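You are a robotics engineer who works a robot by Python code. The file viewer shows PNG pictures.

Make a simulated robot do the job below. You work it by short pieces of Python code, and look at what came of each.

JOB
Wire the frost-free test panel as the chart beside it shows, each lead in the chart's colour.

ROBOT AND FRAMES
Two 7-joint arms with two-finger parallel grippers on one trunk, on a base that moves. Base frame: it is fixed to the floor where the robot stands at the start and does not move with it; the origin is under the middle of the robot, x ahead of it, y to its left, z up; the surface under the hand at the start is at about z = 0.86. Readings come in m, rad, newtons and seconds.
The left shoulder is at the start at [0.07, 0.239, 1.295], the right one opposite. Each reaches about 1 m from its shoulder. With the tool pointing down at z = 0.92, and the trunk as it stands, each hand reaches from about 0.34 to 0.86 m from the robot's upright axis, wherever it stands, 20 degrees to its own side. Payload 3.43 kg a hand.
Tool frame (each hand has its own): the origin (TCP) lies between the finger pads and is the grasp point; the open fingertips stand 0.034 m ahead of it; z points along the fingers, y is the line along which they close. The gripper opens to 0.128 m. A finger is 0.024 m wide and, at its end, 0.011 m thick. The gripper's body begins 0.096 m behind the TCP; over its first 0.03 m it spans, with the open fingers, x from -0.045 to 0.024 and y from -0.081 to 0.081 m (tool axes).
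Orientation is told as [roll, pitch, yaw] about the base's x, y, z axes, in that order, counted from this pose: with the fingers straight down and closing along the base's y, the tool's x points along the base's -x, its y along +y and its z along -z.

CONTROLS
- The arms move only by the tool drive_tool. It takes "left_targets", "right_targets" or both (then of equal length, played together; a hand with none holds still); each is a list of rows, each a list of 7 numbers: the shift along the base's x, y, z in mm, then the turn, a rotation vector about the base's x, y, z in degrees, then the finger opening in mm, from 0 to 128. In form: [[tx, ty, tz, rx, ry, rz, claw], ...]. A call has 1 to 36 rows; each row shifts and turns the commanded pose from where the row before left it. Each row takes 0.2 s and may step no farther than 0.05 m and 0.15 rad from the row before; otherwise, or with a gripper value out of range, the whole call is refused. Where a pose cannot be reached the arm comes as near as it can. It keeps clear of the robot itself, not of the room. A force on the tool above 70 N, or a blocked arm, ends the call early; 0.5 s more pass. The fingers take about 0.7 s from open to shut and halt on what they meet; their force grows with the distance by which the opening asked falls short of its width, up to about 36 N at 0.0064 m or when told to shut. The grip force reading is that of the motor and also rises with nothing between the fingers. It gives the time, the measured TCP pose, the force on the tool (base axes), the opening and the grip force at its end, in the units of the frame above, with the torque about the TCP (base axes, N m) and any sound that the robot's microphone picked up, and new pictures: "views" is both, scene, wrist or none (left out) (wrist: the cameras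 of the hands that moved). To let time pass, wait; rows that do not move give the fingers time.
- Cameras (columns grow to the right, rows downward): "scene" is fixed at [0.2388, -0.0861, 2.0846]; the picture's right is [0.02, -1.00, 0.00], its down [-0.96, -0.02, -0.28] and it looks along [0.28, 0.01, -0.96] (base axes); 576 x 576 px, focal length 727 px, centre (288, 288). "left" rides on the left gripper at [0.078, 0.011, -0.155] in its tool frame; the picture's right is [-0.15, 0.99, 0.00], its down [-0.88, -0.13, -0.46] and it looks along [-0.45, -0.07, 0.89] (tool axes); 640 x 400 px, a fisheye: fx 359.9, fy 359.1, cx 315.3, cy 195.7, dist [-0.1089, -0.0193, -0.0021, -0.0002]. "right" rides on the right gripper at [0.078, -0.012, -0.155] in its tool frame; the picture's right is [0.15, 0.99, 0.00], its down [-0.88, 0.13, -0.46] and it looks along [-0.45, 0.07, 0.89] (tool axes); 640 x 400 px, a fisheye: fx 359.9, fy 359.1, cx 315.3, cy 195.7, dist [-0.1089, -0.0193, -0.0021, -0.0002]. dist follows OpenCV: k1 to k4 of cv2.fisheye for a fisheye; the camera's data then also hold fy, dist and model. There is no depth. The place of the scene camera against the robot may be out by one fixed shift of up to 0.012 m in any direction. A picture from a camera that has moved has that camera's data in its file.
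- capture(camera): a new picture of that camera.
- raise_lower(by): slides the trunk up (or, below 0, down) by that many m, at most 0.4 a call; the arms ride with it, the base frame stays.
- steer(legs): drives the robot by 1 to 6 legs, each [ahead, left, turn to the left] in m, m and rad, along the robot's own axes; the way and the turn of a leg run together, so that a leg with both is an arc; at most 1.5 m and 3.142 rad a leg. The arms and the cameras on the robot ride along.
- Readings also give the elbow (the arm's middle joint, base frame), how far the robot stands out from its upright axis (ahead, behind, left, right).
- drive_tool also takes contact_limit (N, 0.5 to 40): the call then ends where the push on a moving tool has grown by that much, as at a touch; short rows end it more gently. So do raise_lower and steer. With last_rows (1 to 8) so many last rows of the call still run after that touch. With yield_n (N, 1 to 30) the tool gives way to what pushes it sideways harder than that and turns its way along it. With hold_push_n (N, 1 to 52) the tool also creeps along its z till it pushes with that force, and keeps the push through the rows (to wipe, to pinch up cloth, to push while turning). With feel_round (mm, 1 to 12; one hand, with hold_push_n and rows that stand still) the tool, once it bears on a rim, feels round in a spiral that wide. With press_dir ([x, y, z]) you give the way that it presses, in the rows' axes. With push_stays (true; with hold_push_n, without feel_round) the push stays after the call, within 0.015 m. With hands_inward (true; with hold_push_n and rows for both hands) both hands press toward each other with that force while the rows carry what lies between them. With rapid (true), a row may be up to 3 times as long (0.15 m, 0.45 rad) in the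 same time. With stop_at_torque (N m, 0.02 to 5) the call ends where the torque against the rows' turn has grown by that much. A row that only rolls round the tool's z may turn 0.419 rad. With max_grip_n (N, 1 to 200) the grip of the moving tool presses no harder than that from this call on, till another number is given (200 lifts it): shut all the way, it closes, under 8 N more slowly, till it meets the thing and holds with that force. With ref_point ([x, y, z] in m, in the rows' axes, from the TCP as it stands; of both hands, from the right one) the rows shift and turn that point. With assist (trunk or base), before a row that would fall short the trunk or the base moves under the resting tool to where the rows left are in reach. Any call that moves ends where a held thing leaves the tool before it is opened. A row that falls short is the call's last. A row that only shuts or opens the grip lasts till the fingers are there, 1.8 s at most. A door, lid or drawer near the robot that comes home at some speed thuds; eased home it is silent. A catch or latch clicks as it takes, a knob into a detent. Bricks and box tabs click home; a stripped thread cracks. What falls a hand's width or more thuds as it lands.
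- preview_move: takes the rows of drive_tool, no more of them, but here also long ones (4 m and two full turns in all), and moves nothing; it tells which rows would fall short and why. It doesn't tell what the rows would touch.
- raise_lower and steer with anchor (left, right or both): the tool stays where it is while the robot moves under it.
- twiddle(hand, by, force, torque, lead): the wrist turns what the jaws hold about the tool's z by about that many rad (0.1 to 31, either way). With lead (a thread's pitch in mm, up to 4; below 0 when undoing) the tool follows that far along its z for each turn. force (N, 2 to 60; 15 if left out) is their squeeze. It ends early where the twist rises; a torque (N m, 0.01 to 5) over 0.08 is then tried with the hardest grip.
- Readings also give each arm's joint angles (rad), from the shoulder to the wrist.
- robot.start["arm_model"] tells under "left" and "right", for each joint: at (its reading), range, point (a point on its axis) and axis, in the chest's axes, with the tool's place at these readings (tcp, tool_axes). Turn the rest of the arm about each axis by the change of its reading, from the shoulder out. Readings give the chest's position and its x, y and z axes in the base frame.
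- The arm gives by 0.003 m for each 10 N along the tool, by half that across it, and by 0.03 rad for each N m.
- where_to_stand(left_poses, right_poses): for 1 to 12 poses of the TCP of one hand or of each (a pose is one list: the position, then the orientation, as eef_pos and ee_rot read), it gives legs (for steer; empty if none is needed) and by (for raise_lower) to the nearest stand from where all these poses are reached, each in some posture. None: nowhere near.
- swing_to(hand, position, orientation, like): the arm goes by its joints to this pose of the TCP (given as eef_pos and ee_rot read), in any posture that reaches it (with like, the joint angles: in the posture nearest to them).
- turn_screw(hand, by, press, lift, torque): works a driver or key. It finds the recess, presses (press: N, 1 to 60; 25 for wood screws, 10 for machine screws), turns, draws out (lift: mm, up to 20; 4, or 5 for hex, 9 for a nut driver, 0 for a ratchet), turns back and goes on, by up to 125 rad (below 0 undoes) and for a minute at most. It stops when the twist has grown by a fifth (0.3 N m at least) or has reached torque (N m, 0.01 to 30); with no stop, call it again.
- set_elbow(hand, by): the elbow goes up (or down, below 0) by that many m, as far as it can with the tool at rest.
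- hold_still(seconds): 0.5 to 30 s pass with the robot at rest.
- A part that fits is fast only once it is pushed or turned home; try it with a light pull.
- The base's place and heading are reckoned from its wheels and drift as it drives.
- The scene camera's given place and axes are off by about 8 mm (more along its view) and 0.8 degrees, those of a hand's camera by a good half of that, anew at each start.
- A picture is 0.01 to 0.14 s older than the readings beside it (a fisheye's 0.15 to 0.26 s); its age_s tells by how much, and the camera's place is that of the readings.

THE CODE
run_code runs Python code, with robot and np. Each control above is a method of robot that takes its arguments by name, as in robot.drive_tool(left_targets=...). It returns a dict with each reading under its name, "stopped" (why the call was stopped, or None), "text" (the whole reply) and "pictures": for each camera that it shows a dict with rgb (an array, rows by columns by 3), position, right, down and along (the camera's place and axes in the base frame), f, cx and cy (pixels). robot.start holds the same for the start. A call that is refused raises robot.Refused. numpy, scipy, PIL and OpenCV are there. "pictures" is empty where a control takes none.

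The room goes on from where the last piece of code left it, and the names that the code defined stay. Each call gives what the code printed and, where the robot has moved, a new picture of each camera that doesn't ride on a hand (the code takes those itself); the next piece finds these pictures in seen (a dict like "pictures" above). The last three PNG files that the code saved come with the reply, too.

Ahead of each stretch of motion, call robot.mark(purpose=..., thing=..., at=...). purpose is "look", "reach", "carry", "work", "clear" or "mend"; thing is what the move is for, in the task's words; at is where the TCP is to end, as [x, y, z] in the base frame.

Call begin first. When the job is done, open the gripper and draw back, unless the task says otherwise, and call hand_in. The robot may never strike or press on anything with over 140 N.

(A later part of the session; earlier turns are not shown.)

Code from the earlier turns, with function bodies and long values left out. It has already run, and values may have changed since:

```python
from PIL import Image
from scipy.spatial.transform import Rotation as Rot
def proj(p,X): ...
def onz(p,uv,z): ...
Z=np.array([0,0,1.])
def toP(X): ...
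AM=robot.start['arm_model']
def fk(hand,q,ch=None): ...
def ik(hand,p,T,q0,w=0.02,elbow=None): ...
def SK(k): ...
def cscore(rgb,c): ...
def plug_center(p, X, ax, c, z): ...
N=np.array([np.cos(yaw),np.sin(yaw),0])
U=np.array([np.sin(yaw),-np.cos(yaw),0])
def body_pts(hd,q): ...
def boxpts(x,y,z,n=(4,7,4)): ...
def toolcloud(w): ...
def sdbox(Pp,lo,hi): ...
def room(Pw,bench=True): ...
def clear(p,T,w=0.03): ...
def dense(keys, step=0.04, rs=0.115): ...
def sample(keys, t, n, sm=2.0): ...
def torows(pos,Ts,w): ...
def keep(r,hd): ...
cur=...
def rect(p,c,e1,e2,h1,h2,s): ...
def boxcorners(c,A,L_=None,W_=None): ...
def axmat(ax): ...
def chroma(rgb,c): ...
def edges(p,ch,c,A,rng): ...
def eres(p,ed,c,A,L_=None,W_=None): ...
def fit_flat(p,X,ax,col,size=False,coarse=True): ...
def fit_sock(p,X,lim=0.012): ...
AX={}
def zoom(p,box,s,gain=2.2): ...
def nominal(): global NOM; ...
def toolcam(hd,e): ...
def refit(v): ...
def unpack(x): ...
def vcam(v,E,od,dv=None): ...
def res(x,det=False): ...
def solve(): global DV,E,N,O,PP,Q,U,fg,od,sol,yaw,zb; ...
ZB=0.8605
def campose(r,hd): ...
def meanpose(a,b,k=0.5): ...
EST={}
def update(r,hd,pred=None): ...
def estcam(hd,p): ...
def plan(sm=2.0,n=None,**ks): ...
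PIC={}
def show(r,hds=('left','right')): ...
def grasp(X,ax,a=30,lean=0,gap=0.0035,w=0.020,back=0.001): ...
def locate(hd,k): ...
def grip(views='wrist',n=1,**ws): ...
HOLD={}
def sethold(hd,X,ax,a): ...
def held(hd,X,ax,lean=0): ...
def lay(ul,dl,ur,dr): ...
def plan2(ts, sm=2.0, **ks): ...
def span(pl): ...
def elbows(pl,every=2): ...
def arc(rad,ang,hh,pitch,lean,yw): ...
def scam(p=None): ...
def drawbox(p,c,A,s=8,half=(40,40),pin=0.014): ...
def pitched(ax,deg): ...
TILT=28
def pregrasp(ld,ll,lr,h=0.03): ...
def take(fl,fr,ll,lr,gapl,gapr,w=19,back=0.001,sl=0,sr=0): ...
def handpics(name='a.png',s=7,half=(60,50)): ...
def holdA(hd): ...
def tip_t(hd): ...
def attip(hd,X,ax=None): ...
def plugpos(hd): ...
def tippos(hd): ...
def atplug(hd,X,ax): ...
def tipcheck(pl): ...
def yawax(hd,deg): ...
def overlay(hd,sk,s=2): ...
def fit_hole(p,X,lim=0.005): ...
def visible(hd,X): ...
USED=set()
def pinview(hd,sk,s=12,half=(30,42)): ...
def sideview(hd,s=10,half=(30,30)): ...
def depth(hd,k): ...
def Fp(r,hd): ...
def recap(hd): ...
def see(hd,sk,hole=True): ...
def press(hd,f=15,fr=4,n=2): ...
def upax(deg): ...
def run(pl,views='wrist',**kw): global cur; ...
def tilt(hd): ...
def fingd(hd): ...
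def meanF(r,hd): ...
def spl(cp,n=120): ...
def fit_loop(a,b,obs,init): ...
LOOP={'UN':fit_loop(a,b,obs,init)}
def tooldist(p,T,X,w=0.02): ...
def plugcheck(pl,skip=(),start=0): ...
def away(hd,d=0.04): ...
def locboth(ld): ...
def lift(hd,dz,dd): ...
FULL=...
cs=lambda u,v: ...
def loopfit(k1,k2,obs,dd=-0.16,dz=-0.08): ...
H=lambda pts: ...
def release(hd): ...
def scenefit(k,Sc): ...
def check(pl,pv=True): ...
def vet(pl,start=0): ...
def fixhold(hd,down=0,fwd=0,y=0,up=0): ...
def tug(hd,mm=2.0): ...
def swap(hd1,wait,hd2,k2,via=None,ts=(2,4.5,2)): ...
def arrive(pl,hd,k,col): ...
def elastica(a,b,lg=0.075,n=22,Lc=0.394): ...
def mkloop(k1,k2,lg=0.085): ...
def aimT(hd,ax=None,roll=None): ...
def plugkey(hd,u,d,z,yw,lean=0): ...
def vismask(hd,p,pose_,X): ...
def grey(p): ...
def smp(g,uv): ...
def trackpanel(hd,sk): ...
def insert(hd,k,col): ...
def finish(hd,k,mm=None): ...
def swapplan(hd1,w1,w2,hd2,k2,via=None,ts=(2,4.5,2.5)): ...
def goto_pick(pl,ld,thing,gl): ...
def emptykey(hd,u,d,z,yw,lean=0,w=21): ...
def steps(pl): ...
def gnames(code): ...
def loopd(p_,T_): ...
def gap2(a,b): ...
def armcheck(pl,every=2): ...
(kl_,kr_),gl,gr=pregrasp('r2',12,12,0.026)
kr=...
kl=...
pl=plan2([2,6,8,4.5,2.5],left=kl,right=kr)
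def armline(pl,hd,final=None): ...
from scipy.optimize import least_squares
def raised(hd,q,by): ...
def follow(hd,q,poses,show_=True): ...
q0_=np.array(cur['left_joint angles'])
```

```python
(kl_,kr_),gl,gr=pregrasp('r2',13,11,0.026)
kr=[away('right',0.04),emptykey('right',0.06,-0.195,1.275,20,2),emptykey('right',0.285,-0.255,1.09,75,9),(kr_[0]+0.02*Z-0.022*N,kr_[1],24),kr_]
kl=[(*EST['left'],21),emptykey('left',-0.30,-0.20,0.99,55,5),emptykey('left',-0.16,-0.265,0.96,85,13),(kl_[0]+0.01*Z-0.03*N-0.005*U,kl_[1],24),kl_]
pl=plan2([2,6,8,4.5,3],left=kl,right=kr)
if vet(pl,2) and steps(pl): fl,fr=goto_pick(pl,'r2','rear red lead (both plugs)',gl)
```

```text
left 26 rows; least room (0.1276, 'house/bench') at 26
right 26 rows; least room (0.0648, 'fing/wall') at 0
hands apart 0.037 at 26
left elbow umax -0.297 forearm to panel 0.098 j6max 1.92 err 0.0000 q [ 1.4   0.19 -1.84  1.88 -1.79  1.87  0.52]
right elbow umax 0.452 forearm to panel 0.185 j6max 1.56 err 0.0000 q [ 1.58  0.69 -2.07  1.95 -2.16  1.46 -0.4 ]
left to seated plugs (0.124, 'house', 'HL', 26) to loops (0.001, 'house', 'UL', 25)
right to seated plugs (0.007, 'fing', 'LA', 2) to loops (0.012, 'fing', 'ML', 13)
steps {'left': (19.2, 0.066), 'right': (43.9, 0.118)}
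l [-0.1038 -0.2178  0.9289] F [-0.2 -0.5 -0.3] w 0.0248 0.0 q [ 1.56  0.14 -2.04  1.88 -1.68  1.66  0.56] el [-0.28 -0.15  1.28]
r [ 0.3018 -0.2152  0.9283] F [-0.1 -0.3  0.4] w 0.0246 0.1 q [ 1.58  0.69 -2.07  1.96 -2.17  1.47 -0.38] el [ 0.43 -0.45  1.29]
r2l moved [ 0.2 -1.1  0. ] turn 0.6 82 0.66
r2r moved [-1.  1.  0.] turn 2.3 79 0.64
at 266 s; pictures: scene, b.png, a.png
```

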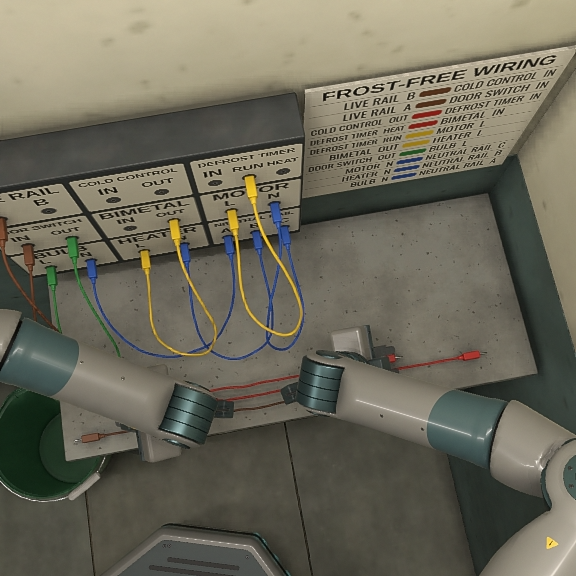

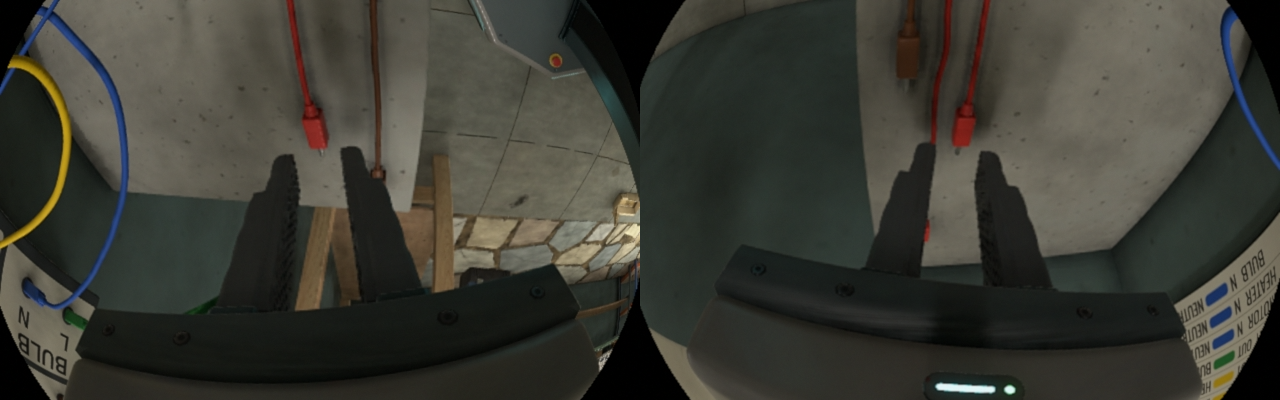

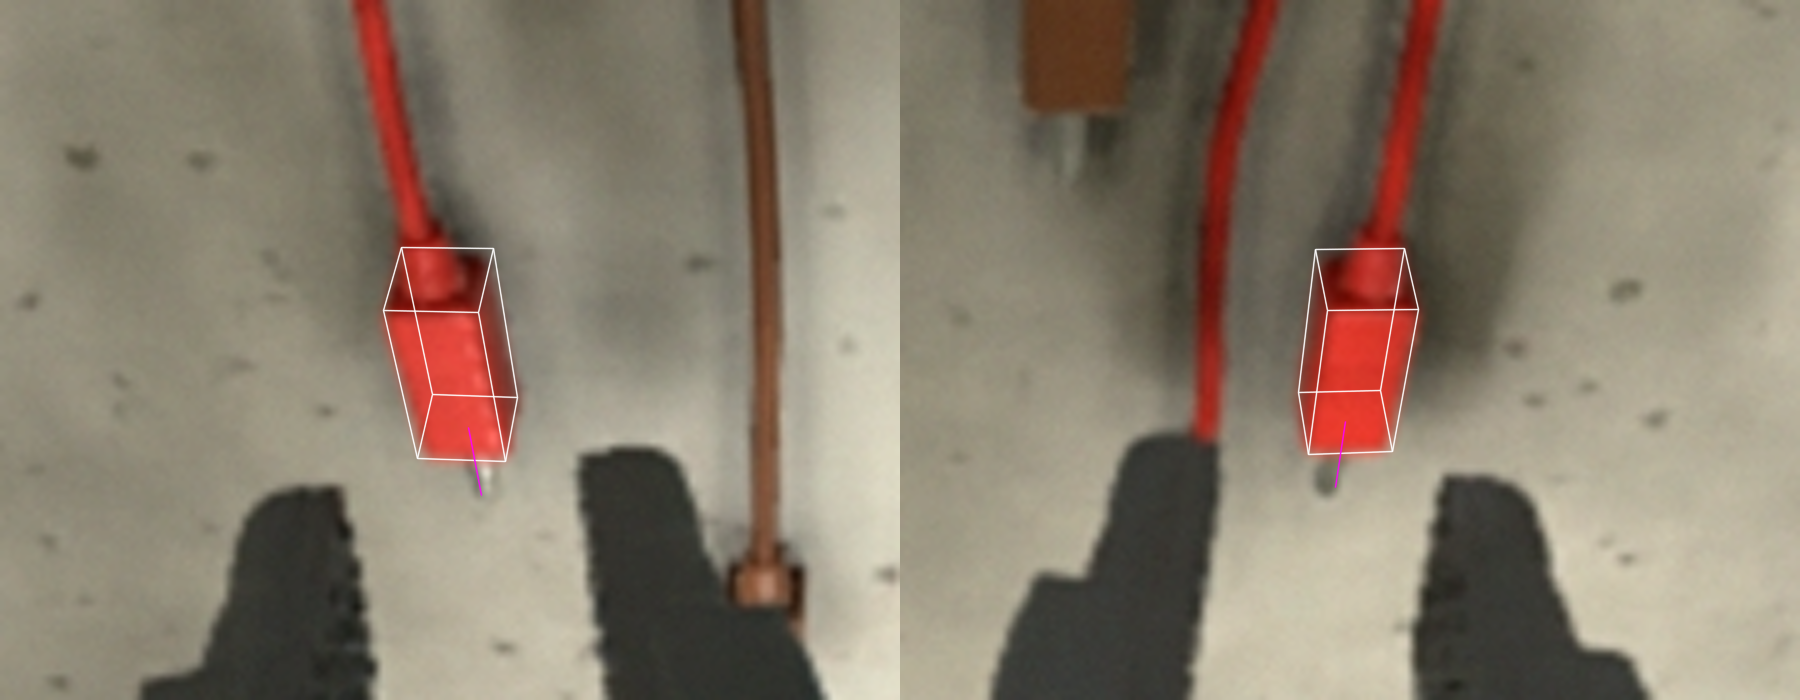

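```python
c0_=np.array(proj(PIC['right'],fr['c'])).ravel()
for (x_,y_) in((1218,180),(1211,300),(1208,400),(1326,490),(1385,230),(1400,150)):
    X_=onz(PIC['right'],c0_+np.array([x_-1350,y_-350])/5,ZB+(0.002 if x_<1300 else 0.005)); print((x_,y_),((toP(X_)-toP(fr['c']))*1000).round(1))
print(toP(fr['c']+fr['ax'])-toP(fr['c']),toP(fr['c']+AX['r2r'])-toP(fr['c']))
```

```text
(1218, 180) [-26.1 -19.6  -3.7]
(1211, 300) [ -5.6 -18.6  -3.7]
(1208, 400) [ 13.5 -17.3  -3.7]
(1326, 490) [29.4  0.9 -0.7]
(1385, 230) [-20.9   1.5  -0.7]
(1400, 150) [-34.    1.3  -0.7]
[0.9993 0.0383 0.    ] [ 1.     -0.0019  0.    ]
at 266 s; pictures: none, as the robot has not moved
```

```python
fr['c']=fr['c']+0.0007*N; fr['ax']=AX['r2r'].copy(); fl['ax']=(fl['ax']+AX['r2l'])/2; fl['ax']/=np.linalg.norm(fl['ax'])
r=take(fl,fr,13,11,0.0007,0.0012,w=17.3,sl=0,sr=0.0008)
if r is not None: recap('left'); recap('right'); handpics()
```

```text
left 5 rows; least room (0.0979, 'house/bench') at 5
right 5 rows; least room (0.0996, 'house/bench') at 5
hands apart 0.036 at 5
STOPPED stopped in row 5 (right hand): the force on the tool changed by as much as was asked; the commanded pose now lies on the row's line, as far along as the tool got
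["stopped in row 5 (right hand): the force on the tool changed by as much as was asked; the commanded pose now lies on the row's line, as far along as the tool got"]
l [-0.1043 -0.211   0.9019] F [ 0.7  0.5 -0.3] w 0.0168 0.1 q [ 1.52  0.13 -2.06  1.83 -1.73  1.64  0.53] el [-0.27 -0.15  1.26]
r [ 0.3001 -0.2077  0.9012] F [-0.5  0.2  2.7] w 0.0176 0.1 q [ 1.53  0.66 -2.08  1.89 -2.2   1.44 -0.39] el [ 0.42 -0.44  1.27]
height left over [0.002  0.0012]
l [-0.1041 -0.2103  0.9024] F [-0.5  0.7  0.5] w 0.0109 35.8 q [ 1.52  0.13 -2.06  1.83 -1.72  1.64  0.54] el [-0.27 -0.15  1.26]
r [ 0.3003 -0.2071  0.9013] F [0.5 0.2 0.8] w 0.0109 36.0 q [ 1.53  0.66 -2.08  1.89 -2.2   1.44 -0.39] el [ 0.42 -0.44  1.27]
{'left': {'c': array([0.0028, 0.    , 0.039 ]), 'a': 28}, 'right': {'c': array([0.0013, 0.    , 0.0387]), 'a': 28}}
at 269 s; pictures: scene, a.png
```

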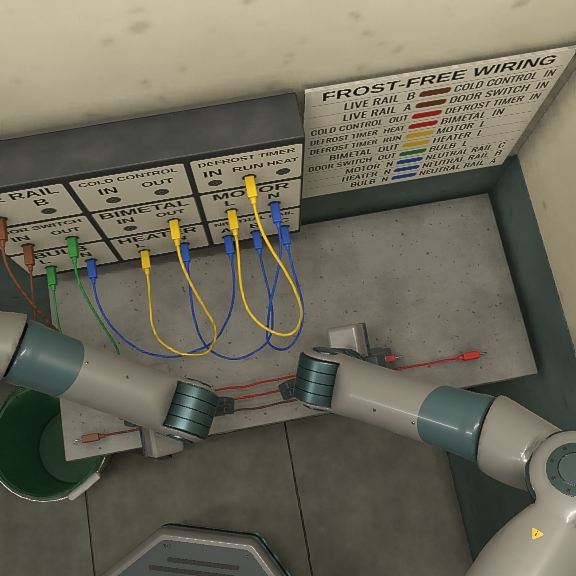

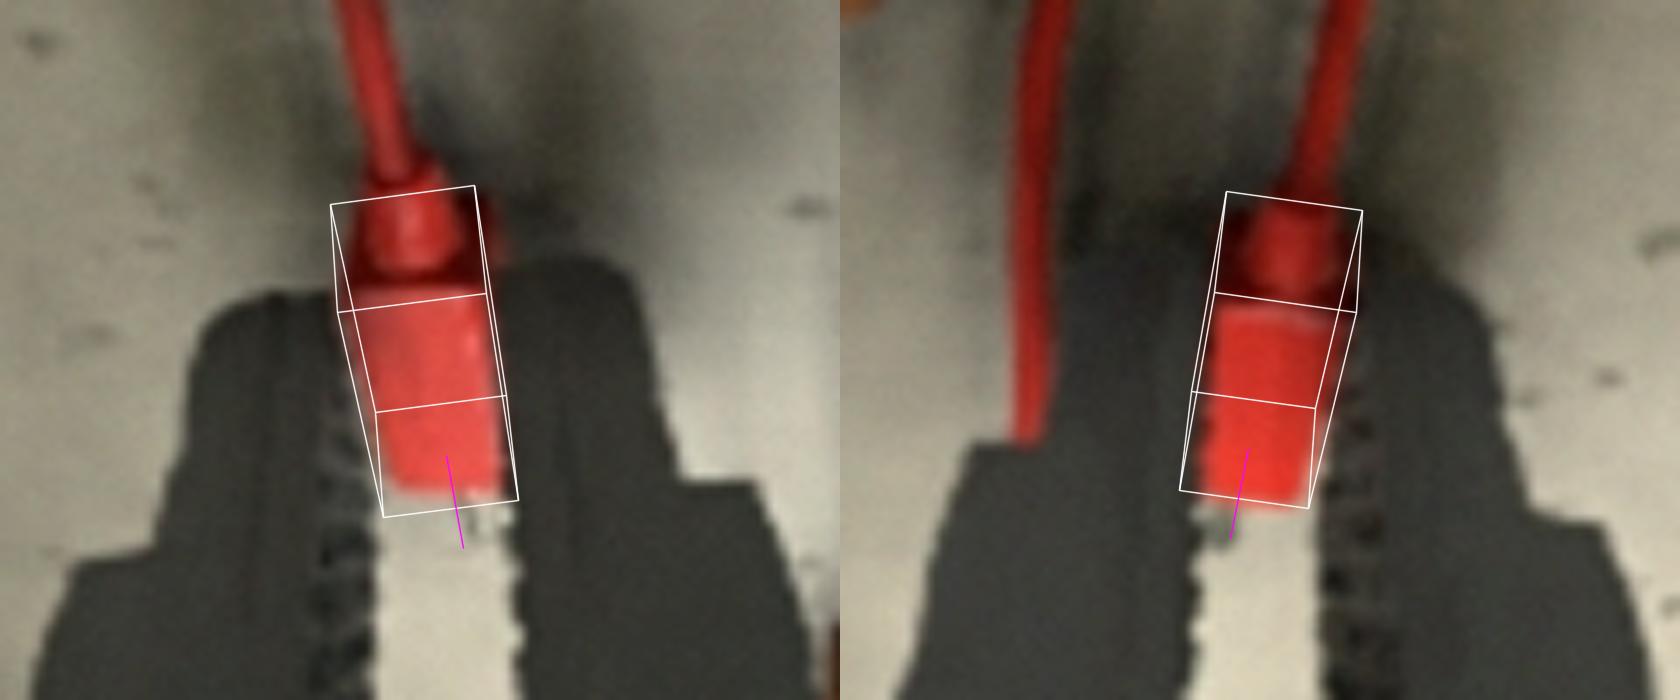

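```python
g_=grasp(fl['c'],fl['ax'],TILT,-13,0.0005,0.017,0.001)
robot.mark(purpose='mend',thing='red lead, left plug: deeper grip',at=list(map(float,g_[0])))
p_,T_=EST['left']; print((toP(g_[0])-toP(p_))*1000)
pl={'left':(np.array([p_,p_,p_,g_[0],g_[0]]),np.array([T_,T_,T_,g_[1],g_[1]]),np.array([0,17,17,17,17.]))}
r=run(pl,views='none'); print('left over',EST['left'][0][2]-g_[0][2])
r=grip(left=0); sethold('left',fl['c']+Z*0.0055*np.sin(np.radians(13)),fl['ax'],TILT); print(HOLD)
recap('left'); recap('right'); handpics()
```

```text
[ 0.9908 -0.466  -2.72  ]
l [-0.1026 -0.2115  0.8993] F [-0.3 -0.3 -0.3] w 0.017 0.1 q [ 1.51  0.13 -2.06  1.82 -1.72  1.64  0.54] el [-0.27 -0.15  1.26]
left over -0.0003675571292368618
l [-0.1024 -0.2119  0.8994] F [0.5 0.3 1.3] w 0.0107 36.1 q [ 1.51  0.13 -2.06  1.83 -1.72  1.64  0.54] el [-0.27 -0.15  1.26]
{'left': {'c': array([-0.0001,  0.    ,  0.0375]), 'a': 28}, 'right': {'c': array([0.0013, 0.    , 0.0387]), 'a': 28}}
at 270 s; pictures: scene, a.png
```

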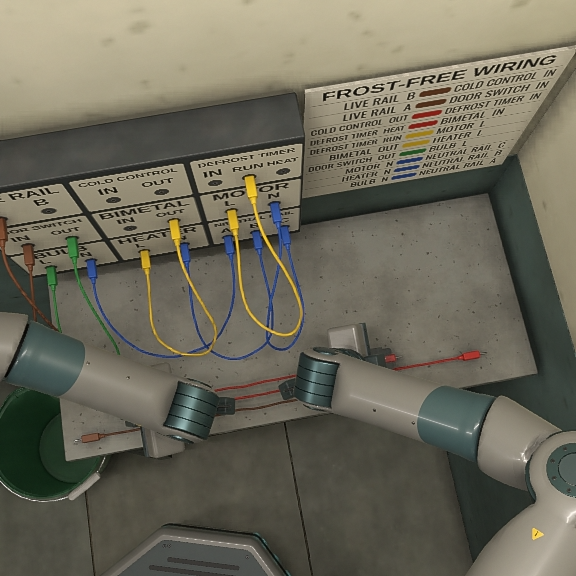

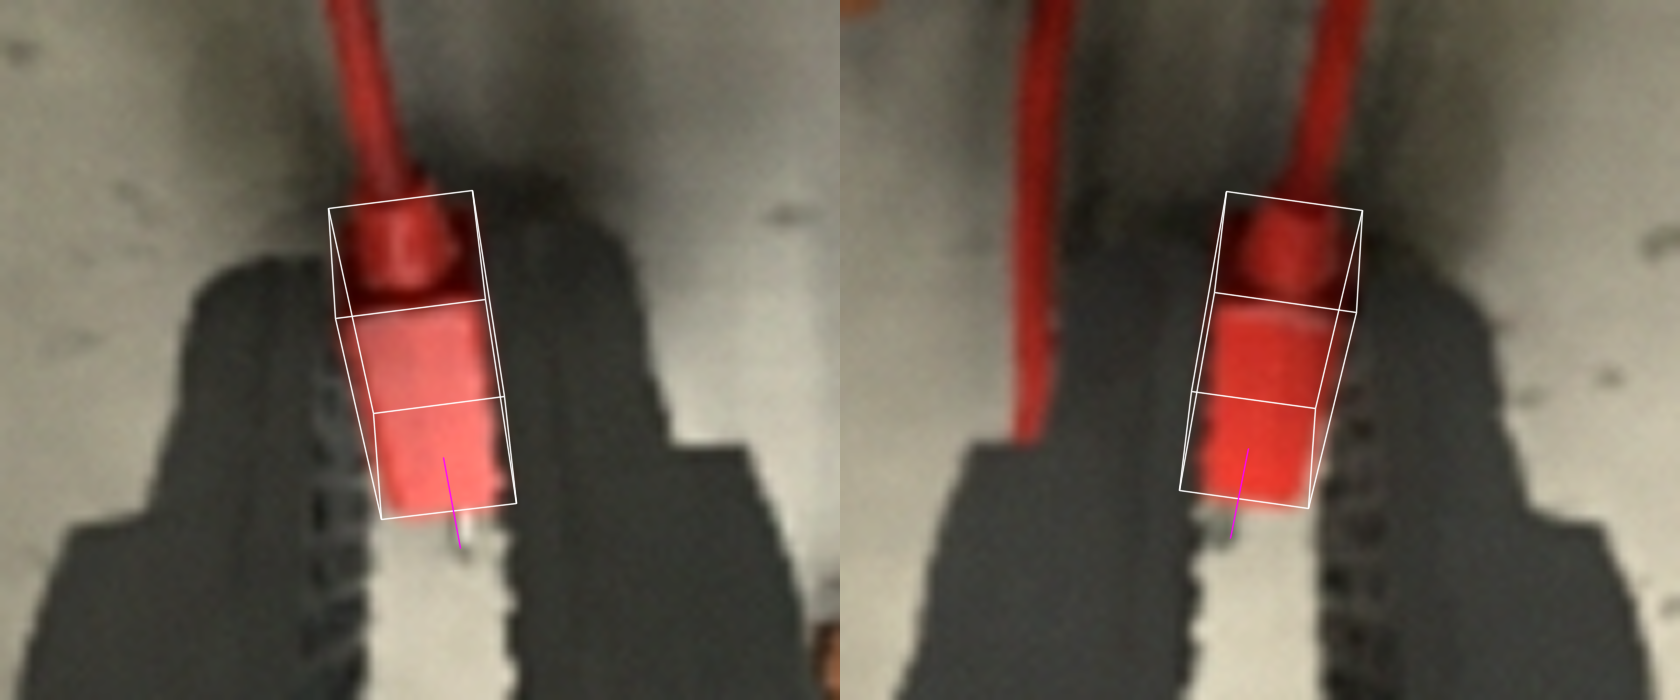

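```python
s=SK('BI'); s2=SK('TH')
kl=[lift('left',0.028,-0.006),plugkey('left',-0.123,-0.24,0.93,90,11),plugkey('left',-0.12,-0.25,1.07,62,4),(*attip('left',s-0.06*N+0.035*Z-0.012*U,upax(1)),0),(*attip('left',s-0.011*N,upax(1)),0)]
kr=[lift('right',0.028,-0.005),plugkey('right',0.314,-0.238,0.93,90,9),plugkey('right',0.29,-0.25,1.11,64,3),(*attip('right',s2-0.065*N+0.008*Z+0.02*U,upax(1)),0),(*attip('right',s2-0.011*N,upax(1)),0)]
pl=plan2([1.5,2.5,6,10,3],left=kl,right=kr); print(vet(pl,2),steps(pl)); armcheck(pl)
for i_ in range(0,len(pl['left'][0]),3): print(i_,toP(pl['left'][0][i_]).round(3),loopd(pl['left'][0][i_],pl['left'][1][i_]),toP(pl['right'][0][i_]).round(3),loopd(pl['right'][0][i_],pl['right'][1][i_]))
```

```text
left 25 rows; least room (0.0683, 'house/panel') at 25
right 25 rows; least room (0.0835, 'house/panel') at 25
hands apart 0.035 at 4
left elbow umax -0.270 forearm to panel 0.084 j6max 1.80 err 0.0000 q [ 1.87  0.35 -1.78  1.83 -1.83  1.5  -1.35]
right elbow umax 0.452 forearm to panel 0.180 j6max 1.60 err 0.0000 q [ 1.98  0.59 -1.73  1.67 -1.59  1.25 -2.33]
left tip d max -0.0110
right tip d max -0.0110
left to seated plugs (0.036, 'fing', 'BO', 25) to loops (0.003, 'house', 'UL', 3)
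right to seated plugs (0.019, 'fing', 'TR', 25) to loops (0.015, 'wrist', 'ML', 2)
span [0.437 0.437 0.437 0.437 0.437 0.436 0.433 0.429 0.424 0.42  0.416 0.409 0.397 0.382 0.366 0.351 0.335 0.319 0.303 0.287 0.272 0.258 0.249 0.242 0.237 0.236]
steps {'left': (23.5, 0.108), 'right': (30.4, 0.112)}
True True
left forearm to plugs (0.066, 2) to loops (-0.031, 2) j4max 2.14
right forearm to plugs (0.159, 2) to loops (0.019, 2) j4max 2.23
0 [-0.102 -0.212  0.899] [] [ 0.3   -0.207  0.901] []
3 [-0.103 -0.224  0.934] [('UL', 0.003, 'house')] [ 0.3   -0.219  0.936] []
6 [-0.105 -0.249  0.986] [] [ 0.293 -0.246  0.994] []
9 [-0.105 -0.256  1.056] [] [ 0.283 -0.254  1.085] []
12 [-0.099 -0.245  1.112] [] [ 0.268 -0.244  1.157] []
15 [-0.08  -0.199  1.14 ] [] [ 0.247 -0.2    1.195] []
18 [-0.061 -0.152  1.167] [] [ 0.225 -0.155  1.232] []
21 [-0.043 -0.106  1.189] [] [ 0.203 -0.109  1.266] []
24 [-0.031 -0.061  1.162] [] [ 0.185 -0.061  1.262] []
at 270 s; pictures: scene
```

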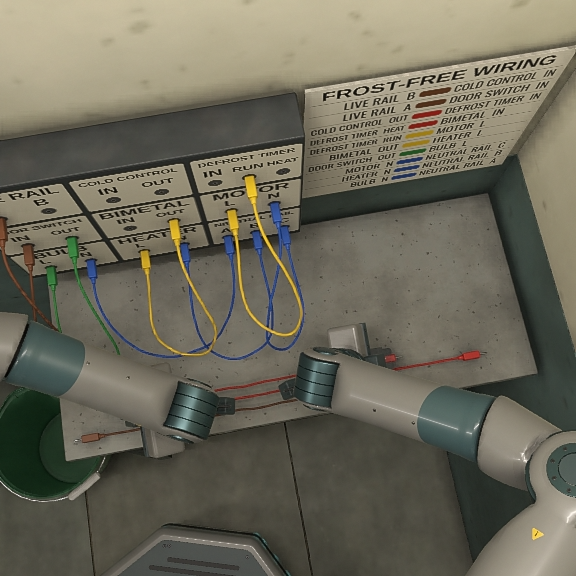

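```python
def arrive2(pl,kl,kr,col):
    robot.mark(purpose='carry',thing='%s lead to %s and %s'%(col,FULL[kl],FULL[kr]),at=list(map(float,pl['left'][0][-1])))
    run(pl)
    for hd,k in(('left',kl),('right',kr)): see(hd,k); print(depth(hd,k),tilt(hd))
    Image.fromarray(np.hstack([pinview('left',kl),pinview('right',kr)])).save('a.png'); Image.fromarray(np.hstack([PIC['left']['rgb'],PIC['right']['rgb']])).save('b.png')
arrive2(pl,'BI','TH','red')
```

```text
l [-0.0302 -0.0569  1.1597] F [-0.1  0.2 -0.3] w 0.0107 35.7 q [ 1.87  0.35 -1.78  1.84 -1.83  1.5  -1.34] el [-0.36 -0.16  1.42]
r [ 0.1841 -0.0564  1.2623] F [ 1.4 -1.1  0. ] w 0.0109 36.0 q [ 2.    0.6  -1.75  1.68 -1.58  1.23 -2.33] el [ 0.39 -0.44  1.45]
left sees [] hole 0.90 shift [-0.1  0.3  0.4] rot [ 0. -0.  0.] res 0.00
[ -0.4 -10.9   0.7] [-0.  1.]
right sees ['LB', 'CI', 'CO', 'TI', 'BI'] hole 0.72 shift [0.9 0.9 0.9] rot [-0.14 -0.03  0.05] res 0.19
[  1.9 -10.2   1.7] [-0.1  1.1]
at 276 s; pictures: scene, a.png, b.png
```

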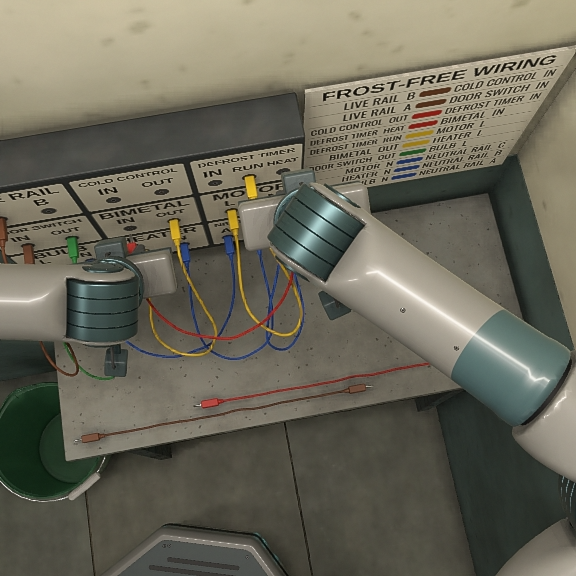

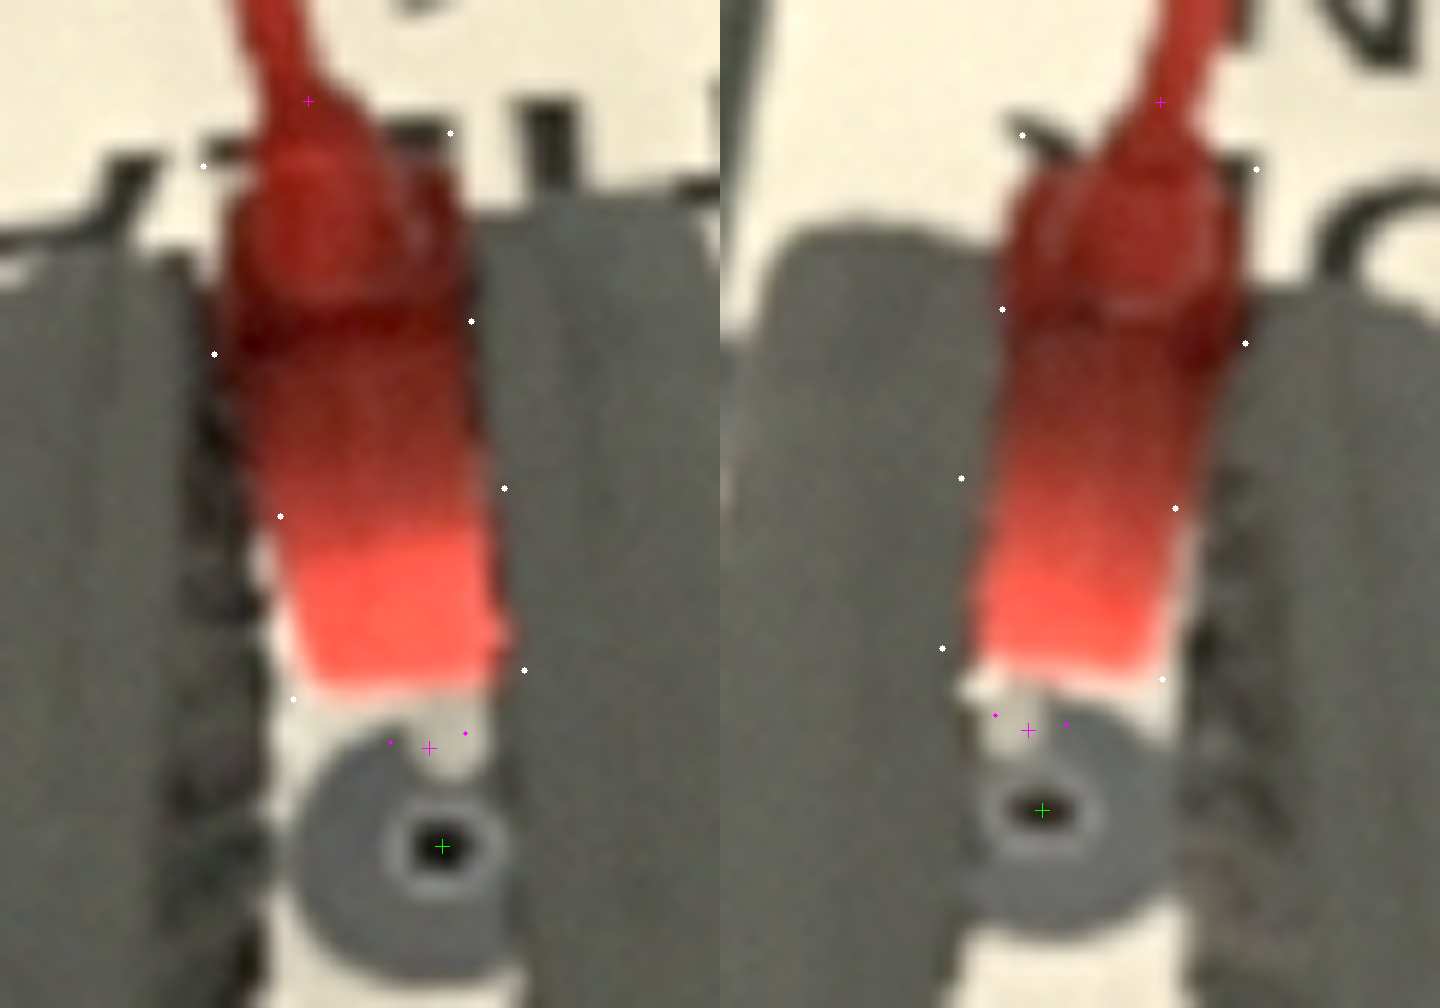

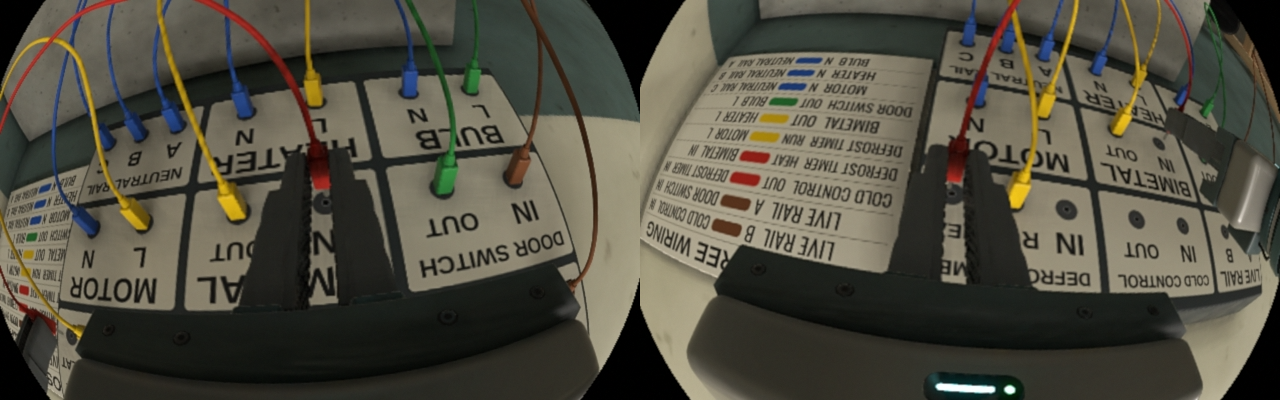

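```python
fixhold('left',0.3,0.4,0.9,0); fixhold('right',0.8,-0.5,-0.6,0)
print(insert('left','BI','red') and finish('left','BI'))
```

```text
l [-0.0295 -0.0506  1.1588] F [-0.4  0.1  0.6] w 0.0107 36.2 q [ 1.87  0.35 -1.79  1.83 -1.84  1.48 -1.35] el [-0.37 -0.15  1.42]
left sees no socket
left tracked 5599 shift [ 0.4 -0.1  0.1] rot [ 0.08  0.31 -0.02] res 0.24
at mouth [ 0.1 -4.5 -0.5]
STOPPED stopped in row 11 (left hand): the force on the tool changed by as much as was asked; the commanded pose now lies on the row's line, as far along as the tool got
['heard: snap', "stopped in row 11 (left hand): the force on the tool changed by as much as was asked; the commanded pose now lies on the row's line, as far along as the tool got"]
l [-0.0297 -0.0329  1.1604] F [-1.1 -5.6  1.2] w 0.0107 36.0 q [ 1.86  0.35 -1.78  1.76 -1.82  1.48 -1.41] el [-0.37 -0.15  1.42]
left sees no socket
left tracked 5600 shift [ 0.4 -1.   0.3] rot [-0.02  0.11  0.02] res 0.30
took 2.8 snap True [-0.1 11.8  0.6] [ 0. -0.] [-7.3 -7.3]
l [-0.0305 -0.0349  1.1587] F [-0.4  5.9  1.7] w 0.0107 35.4 q [ 1.86  0.35 -1.79  1.79 -1.85  1.48 -1.39] el [-0.37 -0.15  1.41]
left sees no socket
left tracked 5309 shift [ 0.9 -0.   0.9] rot [-0.1  -0.   -0.07] res 0.28
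pull 5.0 mm [-0.7  4.6  1.7] depth 11.8 -> 11.6
True
at 281 s; pictures: scene, a.png
```

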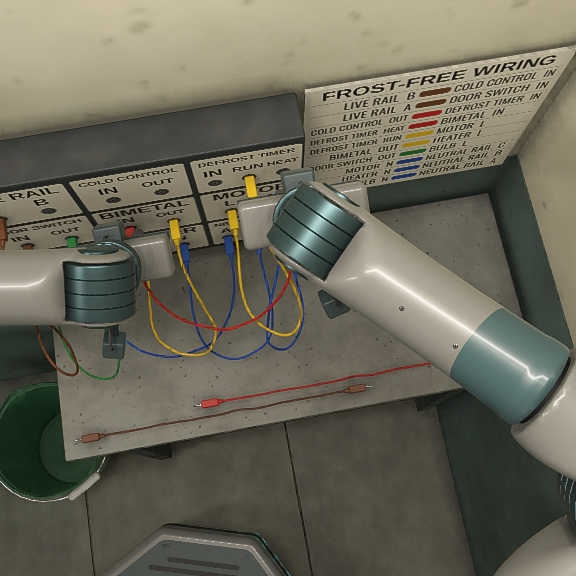

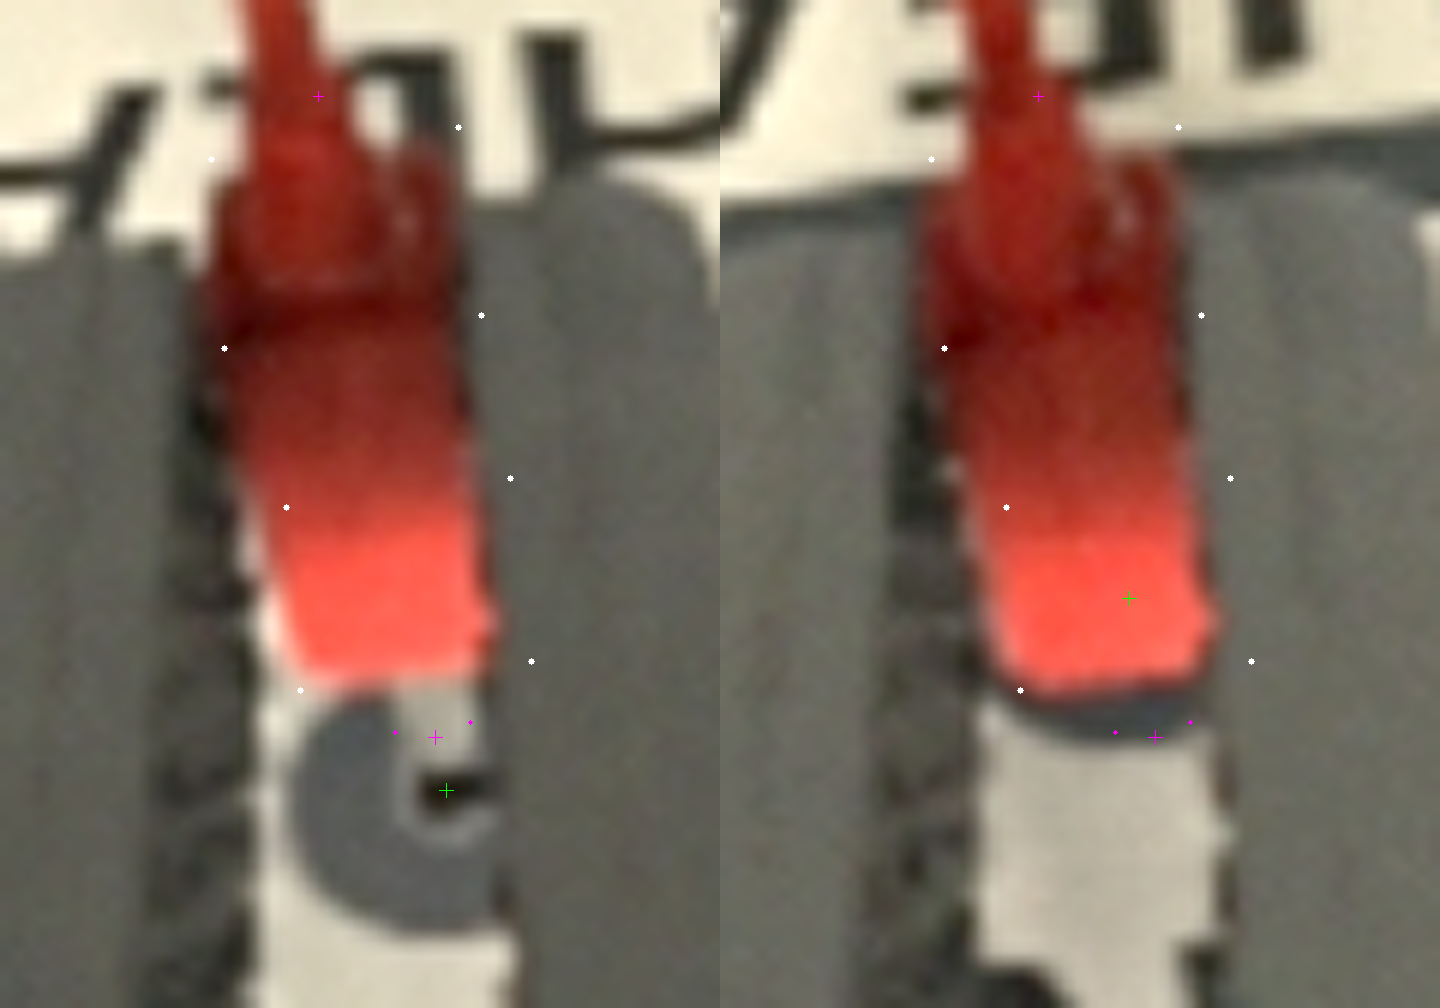

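```python
release('left')
recap('right'); see('right','TH'); print(depth('right','TH'))
print(insert('right','TH','red') and finish('right','TH'))
```

```text
l [-0.0299 -0.0348  1.1593] F [ 0.5 -0.5  0.2] w 0.0211 0.0 q [ 1.86  0.35 -1.79  1.78 -1.84  1.48 -1.39] el [-0.37 -0.15  1.41]
right sees ['CI', 'CO', 'TI'] hole 0.72 shift [-0.4  0.3  0. ] rot [-0.02 -0.    0.  ] res 0.17
[  2.1 -10.3   1.6]
r [ 0.182  -0.0501  1.2613] F [0.5 0.2 0.6] w 0.0109 36.2 q [ 1.99  0.58 -1.75  1.67 -1.6   1.22 -2.33] el [ 0.39 -0.44  1.45]
right sees ['CI', 'CO', 'TI'] hole 0.00 shift [-0.1  0.1 -0.1] rot [-0.02 -0.    0.01] res 0.12
right tracked 3830 shift [0.1 0.1 0.6] rot [-0.15  0.08  0.08] res 0.26
at mouth [-0.4 -4.9  0.5]
STOPPED stopped in row 11 (right hand): the force on the tool changed by as much as was asked; the commanded pose now lies on the row's line, as far along as the tool got
['heard: snap', "stopped in row 11 (right hand): the force on the tool changed by as much as was asked; the commanded pose now lies on the row's line, as far along as the tool got"]
r [ 0.1823 -0.0334  1.2602] F [ 0.7 -7.3  2.1] w 0.0109 36.1 q [ 1.97  0.55 -1.74  1.59 -1.58  1.22 -2.38] el [ 0.38 -0.43  1.44]
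right sees ['CI', 'CO', 'TI'] hole 0.00 shift [0.7 1.1 0.9] rot [ 0.03 -0.   -0.03] res 0.11
right tracked 3849 shift [ 0.3 -0.2  0.6] rot [-0.08  0.34 -0.04] res 0.28
took 3.0 snap True [ 0.3 12.2 -0.1] [-0.2  0.2] [-5.5 -5.6]
r [ 0.1829 -0.0358  1.2613] F [1.4 2.9 3.4] w 0.0109 36.1 q [ 1.97  0.56 -1.74  1.62 -1.61  1.21 -2.34] el [ 0.38 -0.43  1.44]
right sees ['CI', 'CO', 'TI'] hole 0.00 shift [ 0.2  2.7 -0.4] rot [-0.02 -0.01 -0.07] res 0.36
right tracked 3798 shift [-0.4 -0.3 -0.3] rot [ 0.01 -0.72 -0.11] res 0.30
pull 5.0 mm [0.6 2.  2.4] depth 12.2 -> 12.1
True
at 288 s; pictures: scene, a.png
```

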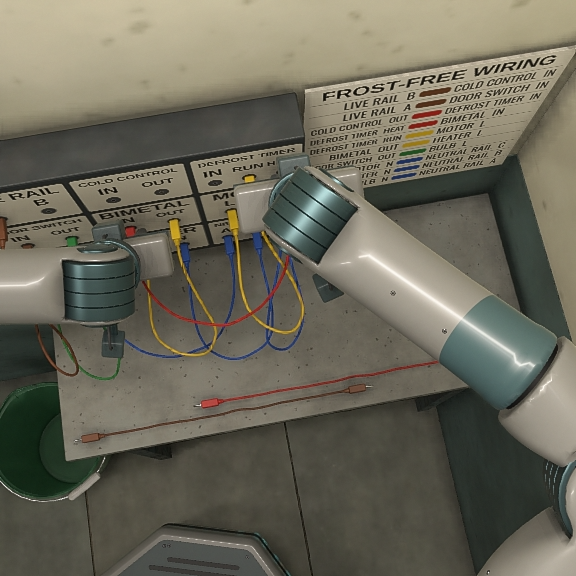

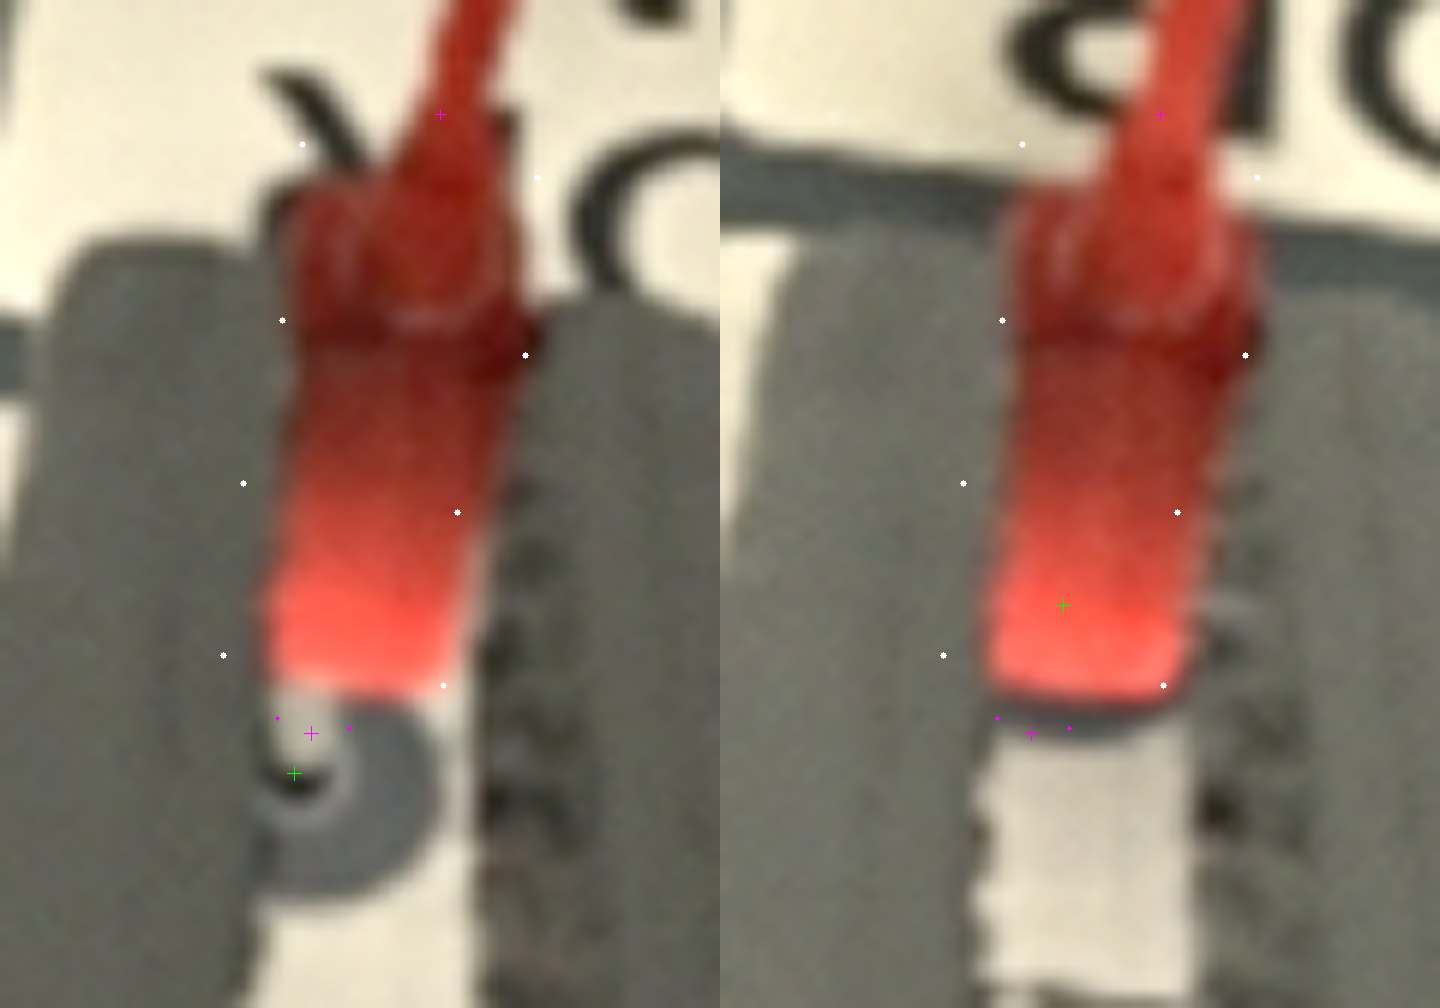

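```python
release('right'); LOOP['BI']=mkloop('BI','TH',0.105)
(kl_,kr_),gl,gr=pregrasp('br1',7,9,0.028)
print(loopd(*gl),loopd(*gr))
kr=[away('right',0.04),emptykey('right',0.25,-0.18,1.25,28,2),emptykey('right',0.265,-0.255,1.08,72,8),(kr_[0]+0.035*Z-0.008*N,kr_[1],24),kr_]
kl=[away('left',0.036),emptykey('left',-0.07,-0.18,1.18,30,2),emptykey('left',-0.14,-0.255,1.06,74,6),(kl_[0]+0.035*Z-0.008*N,kl_[1],24),kl_]
pl=plan2([2,5,7,3.5,2],left=kl,right=kr)
print(vet(pl,2),steps(pl)); armcheck(pl)
for i_ in range(0,len(pl['left'][0]),2): print(i_,toP(pl['left'][0][i_]).round(3),loopd(pl['left'][0][i_],pl['left'][1][i_]),toP(pl['right'][0][i_]).round(3),loopd(pl['right'][0][i_],pl['right'][1][i_]))
```

```text
r [ 0.1824 -0.0337  1.2605] F [-0.6 -0.2  0.4] w 0.0208 0.1 q [ 1.97  0.56 -1.74  1.62 -1.61  1.21 -2.34] el [ 0.38 -0.43  1.44]
[('UL', 0.007, 'house')] [('NC', 0.004, 'house')]
left 22 rows; least room (0.0473, 'house/panel') at 0
right 22 rows; least room (0.0611, 'fing/wall') at 0
hands apart 0.037 at 20
left elbow umax -0.313 forearm to panel 0.102 j6max 1.74 err 0.0000 q [ 1.58  0.25 -2.07  2.05 -1.64  1.6   0.58]
right elbow umax 0.449 forearm to panel 0.185 j6max 1.63 err 0.0000 q [ 1.54  0.62 -2.03  2.08 -2.13  1.59 -0.25]
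left to seated plugs (0.006, 'fing', 'BI', 2) to loops (0.007, 'house', 'UL', 21)
right to seated plugs (0.008, 'fing', 'TH', 2) to loops (0.005, 'house', 'NC', 22)
steps {'left': (27.2, 0.107), 'right': (32.5, 0.108)}
True True
left forearm to plugs (0.086, 22) to loops (-0.019, 22) j4max 2.17
right forearm to plugs (0.193, 22) to loops (0.044, 22) j4max 2.25
0 [-0.03  -0.035  1.159] [('BI', 0.007, 'fing')] [ 0.182 -0.034  1.26 ] [('BI', 0.009, 'fing')]
2 [-0.03  -0.043  1.175] [] [ 0.182 -0.044  1.277] []
4 [-0.037 -0.076  1.189] [] [ 0.195 -0.077  1.287] []
6 [-0.053 -0.126  1.184] [] [ 0.221 -0.126  1.269] []
8 [-0.069 -0.173  1.178] [] [ 0.246 -0.173  1.249] []
10 [-0.088 -0.199  1.15 ] [] [ 0.254 -0.199  1.207] []
12 [-0.107 -0.22   1.116] [] [ 0.258 -0.22   1.16 ] []
14 [-0.127 -0.241  1.083] [] [ 0.262 -0.241  1.112] []
16 [-0.144 -0.255  1.043] [] [ 0.261 -0.255  1.059] []
18 [-0.156 -0.257  0.99 ] [] [ 0.249 -0.258  0.995] []
20 [-0.161 -0.253  0.947] [] [ 0.244 -0.255  0.947] []
22 [-0.161 -0.249  0.93 ] [('UL', 0.007, 'house')] [ 0.244 -0.251  0.93 ] [('NC', 0.005, 'house')]
at 290 s; pictures: scene
```

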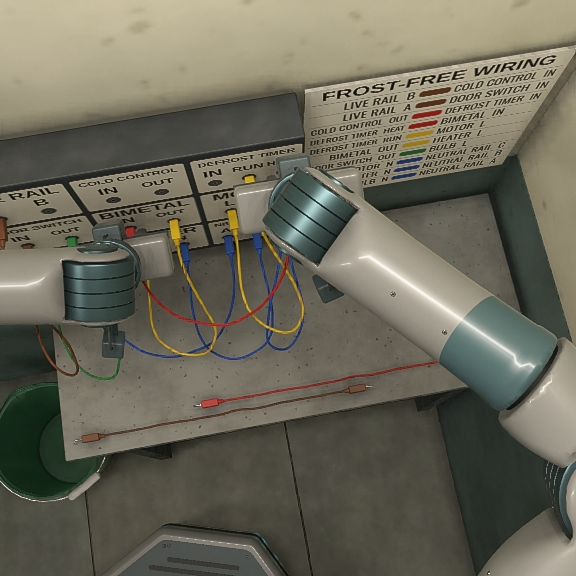

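```python
fl,fr=goto_pick(pl,'br1','front brown lead (both plugs)',gl)
```

```text
l [-0.1612 -0.2494  0.9299] F [-0.3  0.4  0.4] w 0.0237 0.1 q [ 1.61  0.22 -2.12  2.04 -1.62  1.56  0.57] el [-0.31 -0.14  1.3 ]
r [ 0.244  -0.2521  0.9302] F [-0.1 -0.2  0. ] w 0.0237 0.0 q [ 1.56  0.62 -2.05  2.08 -2.13  1.57 -0.24] el [ 0.41 -0.42  1.29]
br1l moved [-0.2 -0.8  0. ] turn -1.7 79 0.76
br1r moved [-0.5  0.6  0. ] turn 2.8 76 0.79
at 295 s; pictures: scene, b.png, a.png
```

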